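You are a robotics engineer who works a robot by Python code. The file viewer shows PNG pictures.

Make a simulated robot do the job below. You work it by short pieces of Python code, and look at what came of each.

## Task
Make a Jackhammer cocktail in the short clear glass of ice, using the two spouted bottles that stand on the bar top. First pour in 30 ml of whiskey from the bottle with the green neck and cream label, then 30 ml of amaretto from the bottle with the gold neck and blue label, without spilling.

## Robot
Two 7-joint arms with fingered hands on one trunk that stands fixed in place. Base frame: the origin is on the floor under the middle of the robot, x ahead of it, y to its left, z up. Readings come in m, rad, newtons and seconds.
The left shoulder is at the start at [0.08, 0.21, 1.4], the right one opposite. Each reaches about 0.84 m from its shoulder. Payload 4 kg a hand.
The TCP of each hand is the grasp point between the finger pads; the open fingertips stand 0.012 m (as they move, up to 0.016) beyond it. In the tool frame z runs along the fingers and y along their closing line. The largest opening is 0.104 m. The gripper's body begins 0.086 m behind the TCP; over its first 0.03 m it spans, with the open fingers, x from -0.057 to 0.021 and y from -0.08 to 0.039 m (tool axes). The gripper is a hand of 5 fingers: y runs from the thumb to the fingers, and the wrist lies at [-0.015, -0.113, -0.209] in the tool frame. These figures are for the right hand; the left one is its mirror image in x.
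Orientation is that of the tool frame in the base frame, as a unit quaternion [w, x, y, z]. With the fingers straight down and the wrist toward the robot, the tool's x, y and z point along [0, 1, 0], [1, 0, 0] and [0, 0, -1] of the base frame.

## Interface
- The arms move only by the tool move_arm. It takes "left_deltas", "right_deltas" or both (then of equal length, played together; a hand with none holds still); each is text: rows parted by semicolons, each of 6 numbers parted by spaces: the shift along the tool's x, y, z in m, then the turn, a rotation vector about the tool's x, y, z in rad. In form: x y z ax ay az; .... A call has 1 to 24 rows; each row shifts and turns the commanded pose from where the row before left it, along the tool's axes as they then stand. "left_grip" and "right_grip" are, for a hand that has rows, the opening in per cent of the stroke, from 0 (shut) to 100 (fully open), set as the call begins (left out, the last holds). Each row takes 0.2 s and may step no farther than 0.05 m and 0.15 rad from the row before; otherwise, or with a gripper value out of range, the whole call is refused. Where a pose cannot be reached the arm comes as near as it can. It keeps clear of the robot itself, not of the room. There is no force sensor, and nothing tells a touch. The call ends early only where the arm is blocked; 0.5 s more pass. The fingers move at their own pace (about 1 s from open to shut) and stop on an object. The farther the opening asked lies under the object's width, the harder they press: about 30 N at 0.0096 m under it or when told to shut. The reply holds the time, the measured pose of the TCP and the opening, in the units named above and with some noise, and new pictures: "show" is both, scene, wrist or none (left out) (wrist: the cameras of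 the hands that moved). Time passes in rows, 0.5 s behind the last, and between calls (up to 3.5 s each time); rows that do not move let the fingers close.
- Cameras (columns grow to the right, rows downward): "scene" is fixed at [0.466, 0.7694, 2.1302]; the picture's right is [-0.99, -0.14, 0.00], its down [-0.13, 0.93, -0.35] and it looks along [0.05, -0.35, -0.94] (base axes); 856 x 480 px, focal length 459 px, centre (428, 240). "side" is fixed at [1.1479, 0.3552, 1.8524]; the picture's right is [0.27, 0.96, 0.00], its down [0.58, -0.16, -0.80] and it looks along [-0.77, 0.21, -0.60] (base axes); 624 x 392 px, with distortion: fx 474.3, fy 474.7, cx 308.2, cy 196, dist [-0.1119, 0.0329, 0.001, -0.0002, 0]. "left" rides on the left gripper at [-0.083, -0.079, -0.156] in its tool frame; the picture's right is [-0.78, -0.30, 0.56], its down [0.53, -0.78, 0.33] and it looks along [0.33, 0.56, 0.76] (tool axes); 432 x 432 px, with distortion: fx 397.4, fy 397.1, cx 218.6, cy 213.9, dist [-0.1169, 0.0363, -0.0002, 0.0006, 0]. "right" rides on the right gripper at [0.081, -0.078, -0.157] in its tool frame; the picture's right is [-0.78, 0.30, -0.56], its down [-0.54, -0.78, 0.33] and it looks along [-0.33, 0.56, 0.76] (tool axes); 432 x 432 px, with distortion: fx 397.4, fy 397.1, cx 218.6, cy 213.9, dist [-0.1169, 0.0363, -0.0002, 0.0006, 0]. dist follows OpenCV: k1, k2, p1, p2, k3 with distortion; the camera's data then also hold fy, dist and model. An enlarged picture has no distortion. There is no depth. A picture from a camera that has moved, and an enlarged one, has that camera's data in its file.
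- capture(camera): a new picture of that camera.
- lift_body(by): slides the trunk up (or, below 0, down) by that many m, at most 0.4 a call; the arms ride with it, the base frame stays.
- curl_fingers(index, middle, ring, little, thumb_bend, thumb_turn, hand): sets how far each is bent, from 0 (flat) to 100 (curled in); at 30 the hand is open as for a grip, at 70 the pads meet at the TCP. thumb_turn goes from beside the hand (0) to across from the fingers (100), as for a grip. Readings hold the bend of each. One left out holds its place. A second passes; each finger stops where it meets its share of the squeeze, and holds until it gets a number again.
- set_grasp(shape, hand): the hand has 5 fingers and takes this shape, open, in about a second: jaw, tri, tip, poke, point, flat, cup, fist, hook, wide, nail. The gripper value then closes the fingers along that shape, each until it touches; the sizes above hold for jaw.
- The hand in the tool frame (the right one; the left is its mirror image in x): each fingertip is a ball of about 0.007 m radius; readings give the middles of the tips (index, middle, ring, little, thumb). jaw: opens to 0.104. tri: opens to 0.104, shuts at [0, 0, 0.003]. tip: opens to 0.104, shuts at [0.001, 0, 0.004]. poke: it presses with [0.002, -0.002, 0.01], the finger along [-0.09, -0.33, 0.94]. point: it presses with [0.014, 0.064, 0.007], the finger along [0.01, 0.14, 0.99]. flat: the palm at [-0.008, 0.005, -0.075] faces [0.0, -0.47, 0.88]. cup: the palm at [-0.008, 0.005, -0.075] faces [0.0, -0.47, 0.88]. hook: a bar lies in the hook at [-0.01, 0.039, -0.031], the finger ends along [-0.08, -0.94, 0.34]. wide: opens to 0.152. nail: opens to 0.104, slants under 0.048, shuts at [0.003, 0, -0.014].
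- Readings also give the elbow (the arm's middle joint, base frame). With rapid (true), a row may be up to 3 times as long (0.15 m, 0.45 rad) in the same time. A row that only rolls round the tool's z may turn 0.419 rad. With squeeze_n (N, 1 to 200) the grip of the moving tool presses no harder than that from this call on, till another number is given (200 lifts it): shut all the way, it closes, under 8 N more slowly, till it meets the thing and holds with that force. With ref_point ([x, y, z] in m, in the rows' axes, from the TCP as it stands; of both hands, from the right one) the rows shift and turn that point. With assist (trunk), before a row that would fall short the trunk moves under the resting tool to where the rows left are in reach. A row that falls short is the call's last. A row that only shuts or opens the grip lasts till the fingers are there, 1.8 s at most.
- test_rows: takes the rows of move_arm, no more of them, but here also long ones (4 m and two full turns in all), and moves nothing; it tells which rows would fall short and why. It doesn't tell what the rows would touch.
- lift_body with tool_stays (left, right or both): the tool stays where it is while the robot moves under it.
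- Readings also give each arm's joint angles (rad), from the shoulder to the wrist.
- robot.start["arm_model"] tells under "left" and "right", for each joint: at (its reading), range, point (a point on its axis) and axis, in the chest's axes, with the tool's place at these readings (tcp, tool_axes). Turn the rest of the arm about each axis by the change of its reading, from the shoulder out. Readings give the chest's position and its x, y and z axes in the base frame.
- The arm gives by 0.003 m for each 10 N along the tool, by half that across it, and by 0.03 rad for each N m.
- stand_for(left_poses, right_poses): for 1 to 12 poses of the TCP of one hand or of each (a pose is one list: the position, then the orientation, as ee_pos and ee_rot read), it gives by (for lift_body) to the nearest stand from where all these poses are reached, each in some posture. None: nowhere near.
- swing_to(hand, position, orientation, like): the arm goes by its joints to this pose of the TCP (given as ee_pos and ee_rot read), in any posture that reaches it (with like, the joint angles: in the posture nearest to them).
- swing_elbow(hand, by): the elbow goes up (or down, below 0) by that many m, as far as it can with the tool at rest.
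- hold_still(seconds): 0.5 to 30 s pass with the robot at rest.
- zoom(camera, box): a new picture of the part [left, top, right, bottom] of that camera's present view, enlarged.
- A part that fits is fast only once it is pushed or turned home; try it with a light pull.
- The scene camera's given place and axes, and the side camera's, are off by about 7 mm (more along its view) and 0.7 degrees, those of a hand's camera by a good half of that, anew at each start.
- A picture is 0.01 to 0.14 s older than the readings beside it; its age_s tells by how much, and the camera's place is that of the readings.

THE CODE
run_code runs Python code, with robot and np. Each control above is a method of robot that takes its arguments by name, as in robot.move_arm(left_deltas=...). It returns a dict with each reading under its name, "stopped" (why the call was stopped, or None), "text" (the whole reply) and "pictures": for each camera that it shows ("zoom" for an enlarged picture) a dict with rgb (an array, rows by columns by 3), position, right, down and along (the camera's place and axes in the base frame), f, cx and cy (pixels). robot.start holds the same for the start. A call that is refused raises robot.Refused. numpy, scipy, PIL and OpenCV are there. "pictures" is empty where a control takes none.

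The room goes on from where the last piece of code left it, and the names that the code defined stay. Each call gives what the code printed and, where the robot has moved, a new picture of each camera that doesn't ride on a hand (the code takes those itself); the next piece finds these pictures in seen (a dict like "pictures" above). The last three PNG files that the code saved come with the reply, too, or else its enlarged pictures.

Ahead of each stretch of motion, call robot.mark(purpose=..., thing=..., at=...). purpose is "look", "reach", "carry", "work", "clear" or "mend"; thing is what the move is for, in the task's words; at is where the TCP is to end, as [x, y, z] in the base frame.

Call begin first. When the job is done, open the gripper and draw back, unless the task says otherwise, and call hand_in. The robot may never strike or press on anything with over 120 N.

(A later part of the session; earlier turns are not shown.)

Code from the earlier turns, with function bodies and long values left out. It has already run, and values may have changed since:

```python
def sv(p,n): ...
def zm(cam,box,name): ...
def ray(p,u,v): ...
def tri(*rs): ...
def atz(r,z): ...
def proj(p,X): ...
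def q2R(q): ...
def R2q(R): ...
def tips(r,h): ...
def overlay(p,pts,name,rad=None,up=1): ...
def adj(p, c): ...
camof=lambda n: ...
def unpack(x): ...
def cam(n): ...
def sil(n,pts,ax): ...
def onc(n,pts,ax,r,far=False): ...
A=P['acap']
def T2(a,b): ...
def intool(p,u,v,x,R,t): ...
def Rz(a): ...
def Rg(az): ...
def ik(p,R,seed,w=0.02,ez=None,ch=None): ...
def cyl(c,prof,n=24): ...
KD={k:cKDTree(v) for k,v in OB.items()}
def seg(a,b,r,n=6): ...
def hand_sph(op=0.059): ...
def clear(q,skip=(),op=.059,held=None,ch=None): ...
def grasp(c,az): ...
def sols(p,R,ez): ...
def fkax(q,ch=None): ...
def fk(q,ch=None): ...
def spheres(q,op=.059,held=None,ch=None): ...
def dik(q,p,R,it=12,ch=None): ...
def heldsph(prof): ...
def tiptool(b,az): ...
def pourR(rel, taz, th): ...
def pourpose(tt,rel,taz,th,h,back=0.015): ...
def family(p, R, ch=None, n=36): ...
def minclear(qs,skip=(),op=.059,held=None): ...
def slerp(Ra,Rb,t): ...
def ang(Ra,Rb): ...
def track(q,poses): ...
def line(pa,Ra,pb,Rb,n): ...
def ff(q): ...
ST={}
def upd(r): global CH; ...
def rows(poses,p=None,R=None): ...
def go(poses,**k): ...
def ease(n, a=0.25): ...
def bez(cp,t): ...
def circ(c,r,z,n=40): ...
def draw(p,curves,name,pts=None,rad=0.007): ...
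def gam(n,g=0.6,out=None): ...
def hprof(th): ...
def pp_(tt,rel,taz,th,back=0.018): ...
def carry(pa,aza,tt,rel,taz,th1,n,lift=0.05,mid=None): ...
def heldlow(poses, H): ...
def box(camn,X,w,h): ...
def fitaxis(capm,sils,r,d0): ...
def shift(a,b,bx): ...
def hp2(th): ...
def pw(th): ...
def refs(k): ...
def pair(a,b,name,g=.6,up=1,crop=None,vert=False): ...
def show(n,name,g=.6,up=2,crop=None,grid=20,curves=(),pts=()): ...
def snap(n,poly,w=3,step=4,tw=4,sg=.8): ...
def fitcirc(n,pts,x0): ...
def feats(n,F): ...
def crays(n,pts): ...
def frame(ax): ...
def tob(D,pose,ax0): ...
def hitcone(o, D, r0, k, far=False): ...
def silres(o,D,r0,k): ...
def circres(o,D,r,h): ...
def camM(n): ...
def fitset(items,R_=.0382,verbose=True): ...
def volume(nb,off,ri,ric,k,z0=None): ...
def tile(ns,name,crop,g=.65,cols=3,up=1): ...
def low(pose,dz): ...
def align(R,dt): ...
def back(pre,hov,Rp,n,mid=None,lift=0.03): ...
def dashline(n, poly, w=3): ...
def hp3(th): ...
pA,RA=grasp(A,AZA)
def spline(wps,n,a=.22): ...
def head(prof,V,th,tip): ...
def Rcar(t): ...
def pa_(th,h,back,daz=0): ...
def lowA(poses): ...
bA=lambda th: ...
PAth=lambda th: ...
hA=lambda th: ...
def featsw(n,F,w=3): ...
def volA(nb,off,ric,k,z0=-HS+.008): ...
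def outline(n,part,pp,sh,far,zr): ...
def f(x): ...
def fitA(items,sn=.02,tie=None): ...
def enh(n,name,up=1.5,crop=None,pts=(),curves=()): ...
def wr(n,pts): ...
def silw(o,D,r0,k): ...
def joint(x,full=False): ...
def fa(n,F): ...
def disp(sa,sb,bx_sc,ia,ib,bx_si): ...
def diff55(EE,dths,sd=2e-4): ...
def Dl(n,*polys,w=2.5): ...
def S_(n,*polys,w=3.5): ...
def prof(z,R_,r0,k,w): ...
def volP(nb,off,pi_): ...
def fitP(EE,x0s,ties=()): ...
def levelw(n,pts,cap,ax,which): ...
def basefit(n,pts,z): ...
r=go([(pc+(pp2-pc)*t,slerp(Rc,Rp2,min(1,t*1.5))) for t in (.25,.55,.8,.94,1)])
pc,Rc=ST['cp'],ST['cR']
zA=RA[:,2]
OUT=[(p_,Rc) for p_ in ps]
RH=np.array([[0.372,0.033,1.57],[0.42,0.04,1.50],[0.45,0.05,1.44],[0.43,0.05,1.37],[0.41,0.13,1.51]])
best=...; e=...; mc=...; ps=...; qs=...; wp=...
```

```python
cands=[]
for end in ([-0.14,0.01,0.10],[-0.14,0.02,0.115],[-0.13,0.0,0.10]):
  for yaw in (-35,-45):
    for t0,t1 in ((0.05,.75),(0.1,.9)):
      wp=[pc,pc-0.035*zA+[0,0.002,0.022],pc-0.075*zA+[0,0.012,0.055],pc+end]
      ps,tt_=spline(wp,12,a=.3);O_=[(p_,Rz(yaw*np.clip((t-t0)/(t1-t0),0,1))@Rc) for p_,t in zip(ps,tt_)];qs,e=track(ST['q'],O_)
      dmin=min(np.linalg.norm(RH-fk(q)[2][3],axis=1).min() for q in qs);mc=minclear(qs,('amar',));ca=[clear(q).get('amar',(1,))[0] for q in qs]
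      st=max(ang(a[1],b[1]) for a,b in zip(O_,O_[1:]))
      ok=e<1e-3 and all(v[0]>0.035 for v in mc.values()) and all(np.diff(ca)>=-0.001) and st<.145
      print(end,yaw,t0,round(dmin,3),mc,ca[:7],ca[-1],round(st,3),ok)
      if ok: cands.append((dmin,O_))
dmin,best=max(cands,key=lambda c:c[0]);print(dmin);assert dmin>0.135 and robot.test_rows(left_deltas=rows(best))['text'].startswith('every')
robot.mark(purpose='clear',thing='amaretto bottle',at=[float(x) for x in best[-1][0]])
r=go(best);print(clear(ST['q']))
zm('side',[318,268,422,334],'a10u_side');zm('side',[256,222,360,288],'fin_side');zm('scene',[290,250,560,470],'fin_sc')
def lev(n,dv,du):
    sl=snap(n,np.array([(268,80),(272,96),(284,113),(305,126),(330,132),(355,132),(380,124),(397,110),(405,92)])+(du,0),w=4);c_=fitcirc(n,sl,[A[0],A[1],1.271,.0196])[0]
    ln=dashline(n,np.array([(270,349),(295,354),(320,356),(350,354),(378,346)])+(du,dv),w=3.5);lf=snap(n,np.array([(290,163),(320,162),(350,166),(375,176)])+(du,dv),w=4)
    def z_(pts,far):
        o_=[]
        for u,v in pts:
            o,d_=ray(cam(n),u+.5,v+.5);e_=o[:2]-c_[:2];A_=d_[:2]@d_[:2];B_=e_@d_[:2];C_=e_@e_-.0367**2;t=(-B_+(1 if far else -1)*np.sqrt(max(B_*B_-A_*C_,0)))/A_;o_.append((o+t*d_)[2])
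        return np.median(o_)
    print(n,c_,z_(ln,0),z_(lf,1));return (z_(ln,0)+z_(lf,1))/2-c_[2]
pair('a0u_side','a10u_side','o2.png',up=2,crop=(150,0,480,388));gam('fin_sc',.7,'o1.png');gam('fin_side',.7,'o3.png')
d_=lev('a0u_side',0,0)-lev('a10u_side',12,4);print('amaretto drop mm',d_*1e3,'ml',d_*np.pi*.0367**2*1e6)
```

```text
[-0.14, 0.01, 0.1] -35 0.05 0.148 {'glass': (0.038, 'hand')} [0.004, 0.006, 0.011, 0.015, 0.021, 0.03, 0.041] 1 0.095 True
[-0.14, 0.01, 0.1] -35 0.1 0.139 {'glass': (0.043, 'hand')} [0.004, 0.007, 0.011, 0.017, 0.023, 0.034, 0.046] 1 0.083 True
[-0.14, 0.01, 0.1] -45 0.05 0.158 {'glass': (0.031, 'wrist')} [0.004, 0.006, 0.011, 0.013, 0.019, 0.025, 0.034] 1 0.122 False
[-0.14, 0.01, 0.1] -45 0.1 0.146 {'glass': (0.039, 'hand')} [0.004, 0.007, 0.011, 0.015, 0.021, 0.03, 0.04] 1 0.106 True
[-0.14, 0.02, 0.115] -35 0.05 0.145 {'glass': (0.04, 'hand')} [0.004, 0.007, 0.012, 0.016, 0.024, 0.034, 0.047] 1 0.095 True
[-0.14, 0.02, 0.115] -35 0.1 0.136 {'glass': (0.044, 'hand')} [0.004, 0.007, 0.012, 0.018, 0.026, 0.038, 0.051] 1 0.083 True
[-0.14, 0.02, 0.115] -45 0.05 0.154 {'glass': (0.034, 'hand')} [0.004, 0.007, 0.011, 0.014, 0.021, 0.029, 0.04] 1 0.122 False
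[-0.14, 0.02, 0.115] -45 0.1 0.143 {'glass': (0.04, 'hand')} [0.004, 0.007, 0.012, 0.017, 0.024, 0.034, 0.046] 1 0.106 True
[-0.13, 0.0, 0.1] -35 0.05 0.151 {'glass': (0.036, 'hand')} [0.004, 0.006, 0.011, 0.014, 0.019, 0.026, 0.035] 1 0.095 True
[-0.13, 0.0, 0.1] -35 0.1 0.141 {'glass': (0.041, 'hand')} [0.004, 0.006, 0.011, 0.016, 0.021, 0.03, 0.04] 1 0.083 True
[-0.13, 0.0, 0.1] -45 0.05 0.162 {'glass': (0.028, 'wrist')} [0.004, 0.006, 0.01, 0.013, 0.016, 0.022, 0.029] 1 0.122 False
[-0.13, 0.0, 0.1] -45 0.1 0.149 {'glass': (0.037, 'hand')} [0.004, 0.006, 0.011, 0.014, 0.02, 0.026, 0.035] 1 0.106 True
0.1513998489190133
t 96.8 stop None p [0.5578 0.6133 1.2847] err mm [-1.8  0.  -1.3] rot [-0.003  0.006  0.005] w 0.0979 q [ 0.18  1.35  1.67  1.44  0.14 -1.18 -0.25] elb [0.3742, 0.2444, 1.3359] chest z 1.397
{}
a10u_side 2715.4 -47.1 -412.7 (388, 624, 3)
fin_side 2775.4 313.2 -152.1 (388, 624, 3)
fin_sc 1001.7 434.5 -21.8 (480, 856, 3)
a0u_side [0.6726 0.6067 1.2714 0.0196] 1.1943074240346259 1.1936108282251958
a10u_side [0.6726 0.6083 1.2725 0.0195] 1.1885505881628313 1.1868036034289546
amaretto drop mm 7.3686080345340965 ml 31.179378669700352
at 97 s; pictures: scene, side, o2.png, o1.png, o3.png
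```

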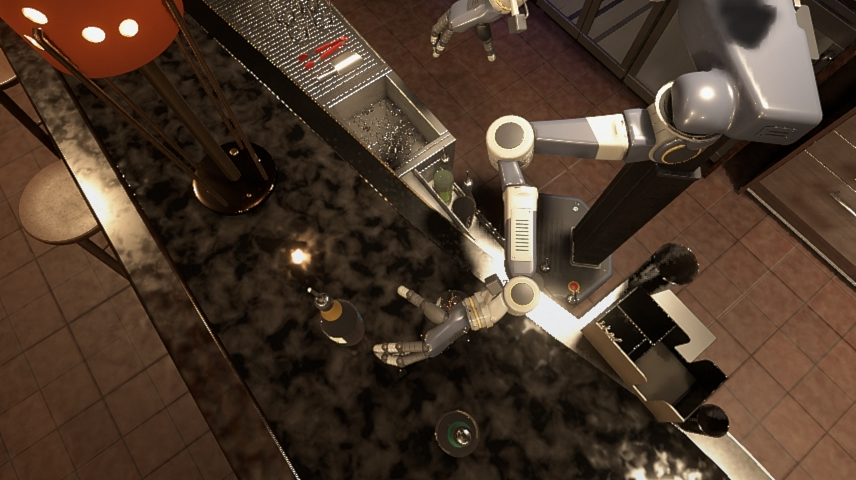

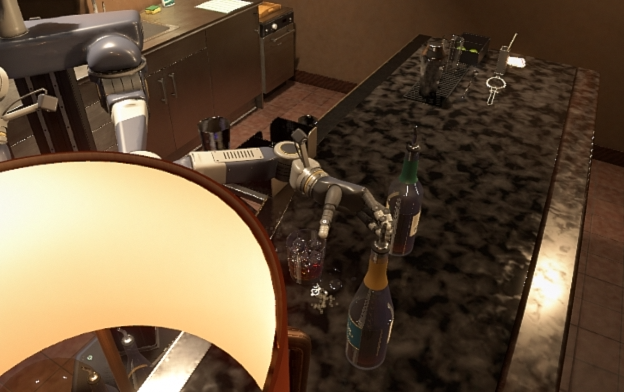

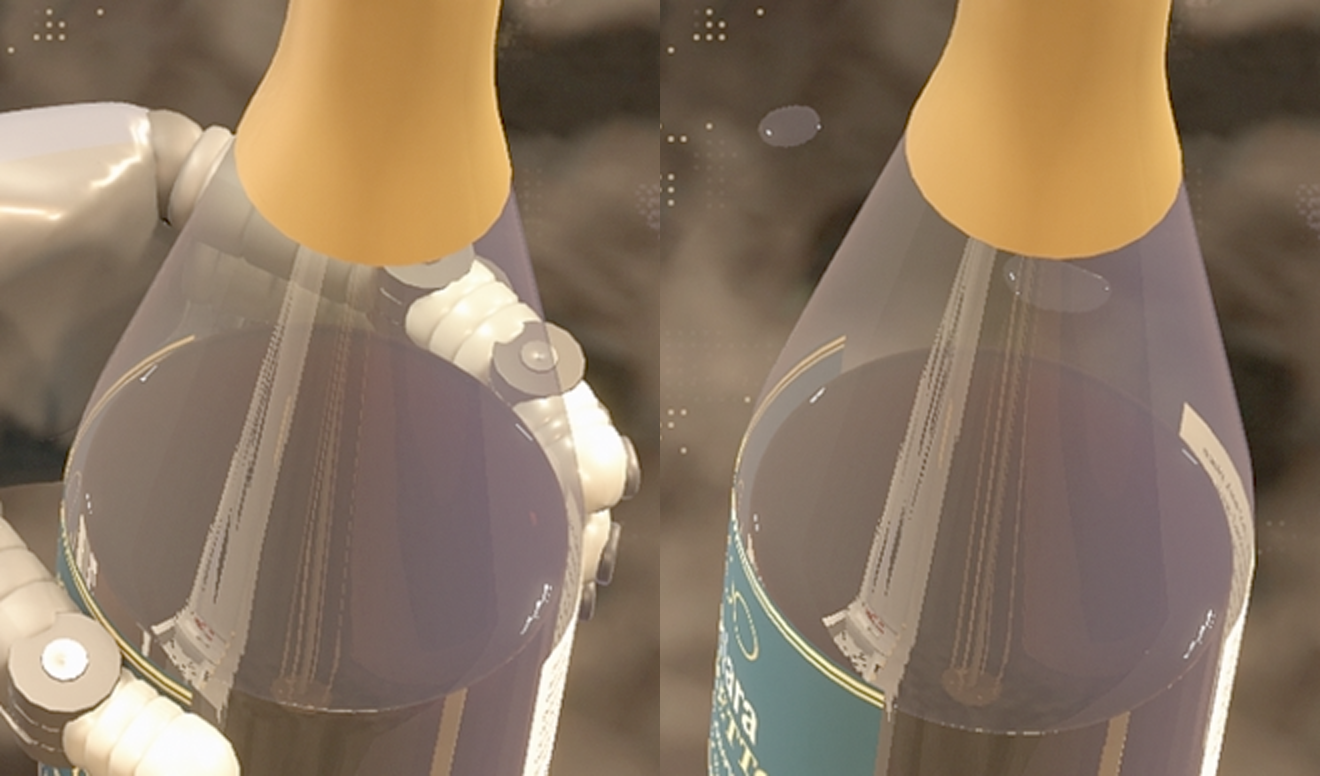

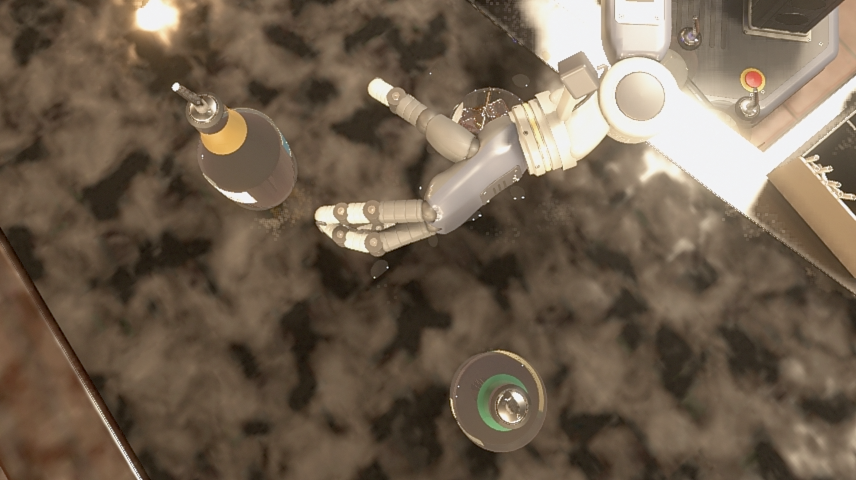

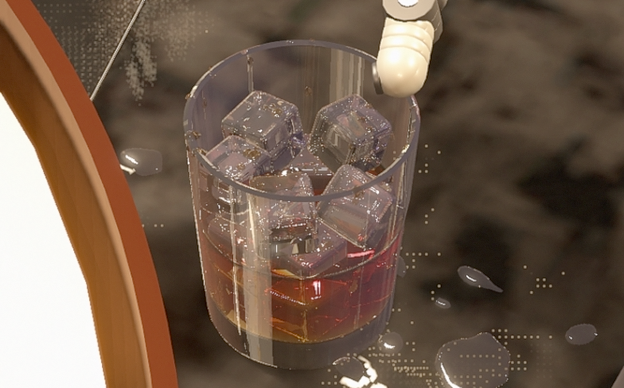

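```python
pc,Rc=ST['cp'],ST['cR'];cands=[]
def mind(q):
    o={}
    for pn_,s_ in spheres(q).items():
        for k,t in KD.items(): o[k]=min(o.get(k,9),float((t.query(s_[:,:3])[0]-s_[:,3]).min()))
    return o
for end in ([0.42,0.57,1.39],[0.44,0.58,1.39],[0.40,0.56,1.38]):
  for yaw in (-10,-20,-30):
    O_=[(bez([pc,(pc+end)/2+[0,0,0.015],end],t),Rz(yaw*t)@Rc) for t in ease(9,.3)];qs,e=track(ST['q'],O_)
    dmin=min(np.linalg.norm(RH-fk(q)[2][3],axis=1).min() for q in qs);m=mind(qs[-1]);mc=minclear(qs)
    print(end,yaw,round(e,4),round(dmin,3),{k:round(v,2) for k,v in m.items()},mc,np.round(qs[-1],2))
    if e<1e-3 and dmin>0.15 and all(v[0]>0.05 for v in mc.values()) and abs(qs[-1][5])<1.9: cands.append((min(m['glass'],m['amar'],m['whisky']),O_))
sc_,best=max(cands,key=lambda c:c[0]);print(sc_);assert robot.test_rows(left_deltas=rows(best))['text'].startswith('every')
robot.mark(purpose='clear',thing='the finished cocktail',at=[float(x) for x in best[-1][0]])
r=go(best)
zm('side',[256,222,360,288],'fin_side');zm('scene',[290,250,560,470],'fin_sc');zm('side',[170,95,340,215],'fin2_side')
gam('fin_sc',.7,'o1.png');gam('fin_side',.7,'o2.png');pair('c_side','fin2_side','o3.png',g=.8)
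```

```text
[0.42, 0.57, 1.39] -10 0.0001 0.207 {'whisky': 0.12, 'amar': 0.21, 'glass': 0.19, 'caddy': 0.19, 'straw': 0.14, 'tin': 0.18} {} [ 0.38  1.5   1.49  1.79 -0.02 -1.88 -0.09]
[0.42, 0.57, 1.39] -20 0.0 0.209 {'whisky': 0.11, 'amar': 0.2, 'glass': 0.19, 'caddy': 0.19, 'straw': 0.14, 'tin': 0.2} {} [ 0.5   1.72  1.69  1.62 -0.31 -1.97 -0.34]
[0.42, 0.57, 1.39] -30 0.0 0.211 {'whisky': 0.11, 'amar': 0.19, 'glass': 0.16, 'caddy': 0.15, 'straw': 0.12, 'tin': 0.14} {} [ 0.74  1.15  1.    1.44  0.64 -1.98  0.29]
[0.44, 0.58, 1.39] -10 0.0001 0.207 {'whisky': 0.11, 'amar': 0.19, 'glass': 0.19, 'caddy': 0.19, 'straw': 0.14, 'tin': 0.19} {} [ 0.37  1.51  1.49  1.72 -0.03 -1.81 -0.09]
[0.44, 0.58, 1.39] -20 0.0001 0.209 {'whisky': 0.11, 'amar': 0.18, 'glass': 0.19, 'caddy': 0.19, 'straw': 0.14, 'tin': 0.18} {} [ 0.49  1.51  1.48  1.55 -0.01 -1.93 -0.11]
[0.44, 0.58, 1.39] -30 0.0 0.211 {'whisky': 0.1, 'amar': 0.17, 'glass': 0.16, 'caddy': 0.16, 'straw': 0.12, 'tin': 0.14} {} [ 0.72  1.18  1.    1.36  0.6  -1.92  0.25]
[0.4, 0.56, 1.38] -10 0.0 0.207 {'whisky': 0.13, 'amar': 0.23, 'glass': 0.18, 'caddy': 0.17, 'straw': 0.12, 'tin': 0.16} {} [ 0.4   1.47  1.51  1.85  0.01 -1.96 -0.11]
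[0.4, 0.56, 1.38] -20 0.0 0.209 {'whisky': 0.12, 'amar': 0.22, 'glass': 0.17, 'caddy': 0.15, 'straw': 0.11, 'tin': 0.15} {} [ 0.63  1.08  1.09  1.68  0.58 -1.96  0.31]
[0.4, 0.56, 1.38] -30 0.0 0.21 {'whisky': 0.12, 'amar': 0.21, 'glass': 0.16, 'caddy': 0.13, 'straw': 0.09, 'tin': 0.12} {} [ 0.8   1.03  0.89  1.5   0.81 -1.97  0.37]
0.11650126267207088
t 99.5 stop None p [0.42   0.5698 1.3897] err mm [ 0.  -0.2 -0.3] rot [-0.004  0.004  0.001] w 0.0979 q [ 0.38  1.48  1.48  1.8  -0.01 -1.89 -0.09] elb [0.365, 0.3005, 1.3728] chest z 1.4009
fin_side 2775.4 313.2 -152.1 (388, 624, 3)
fin_sc 1001.7 434.5 -21.8 (480, 856, 3)
fin2_side 1514.7 484.8 327.1 (388, 624, 3)
at 100 s; pictures: scene, side, o1.png, o2.png, o3.png
```

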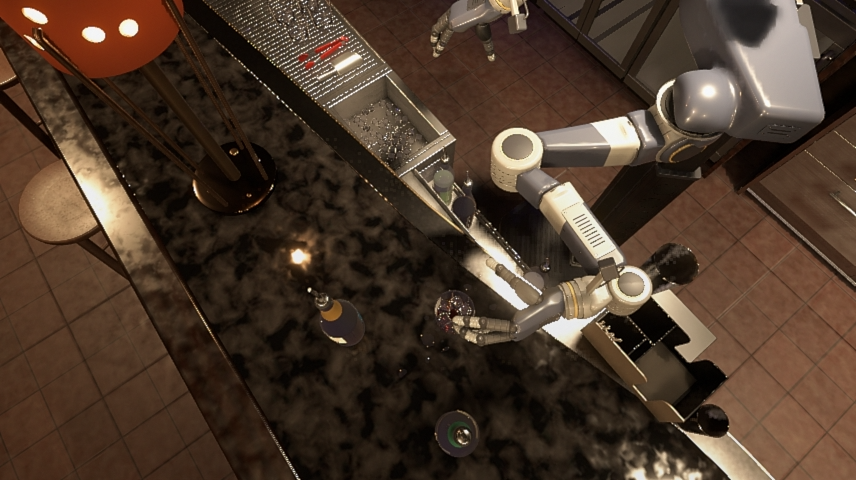

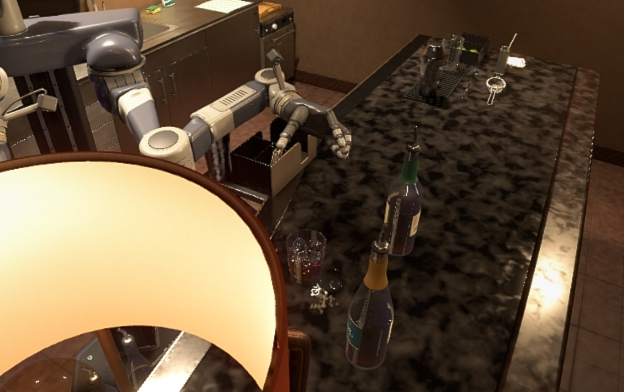

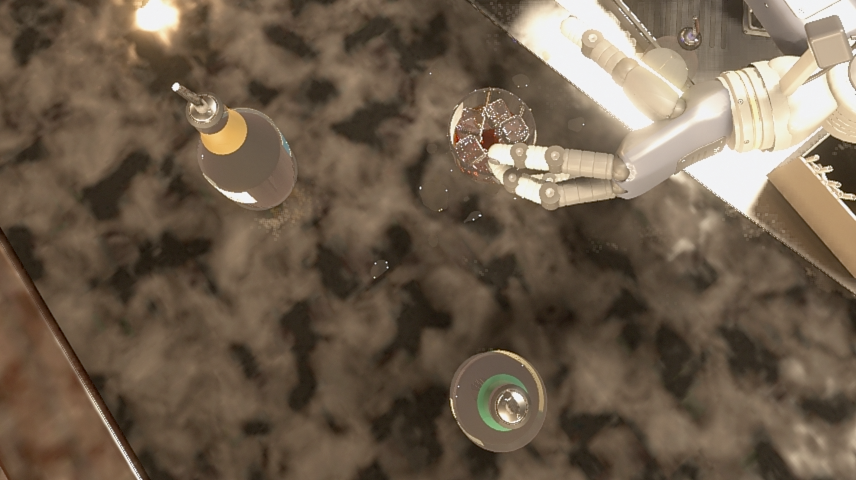

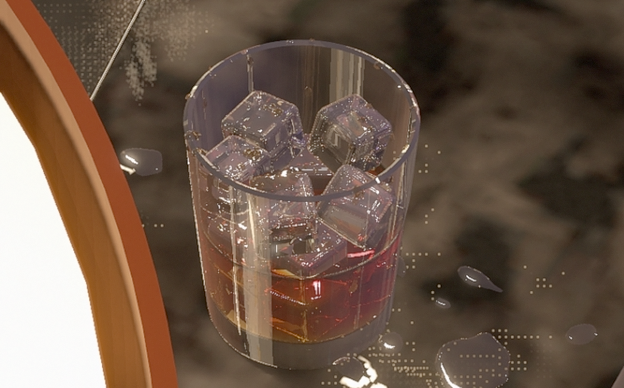

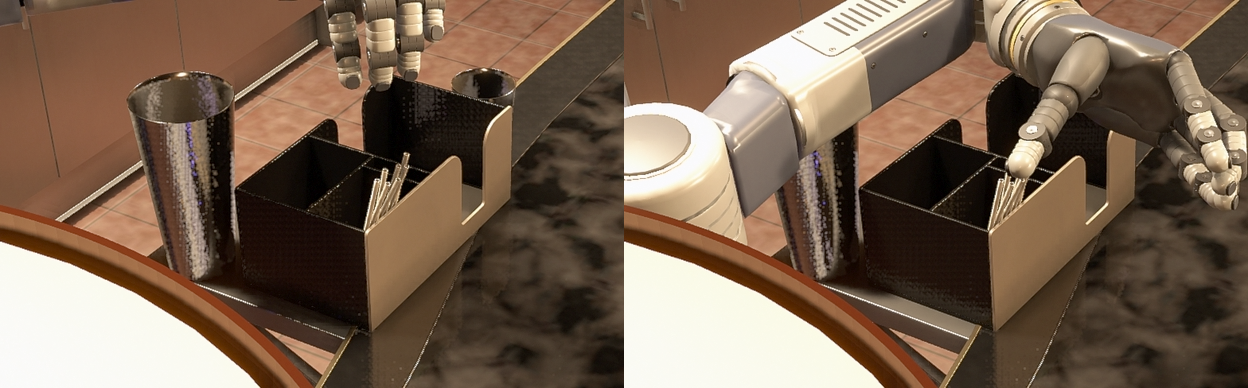

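Request:
hand_in()

```text
Handed in.
```

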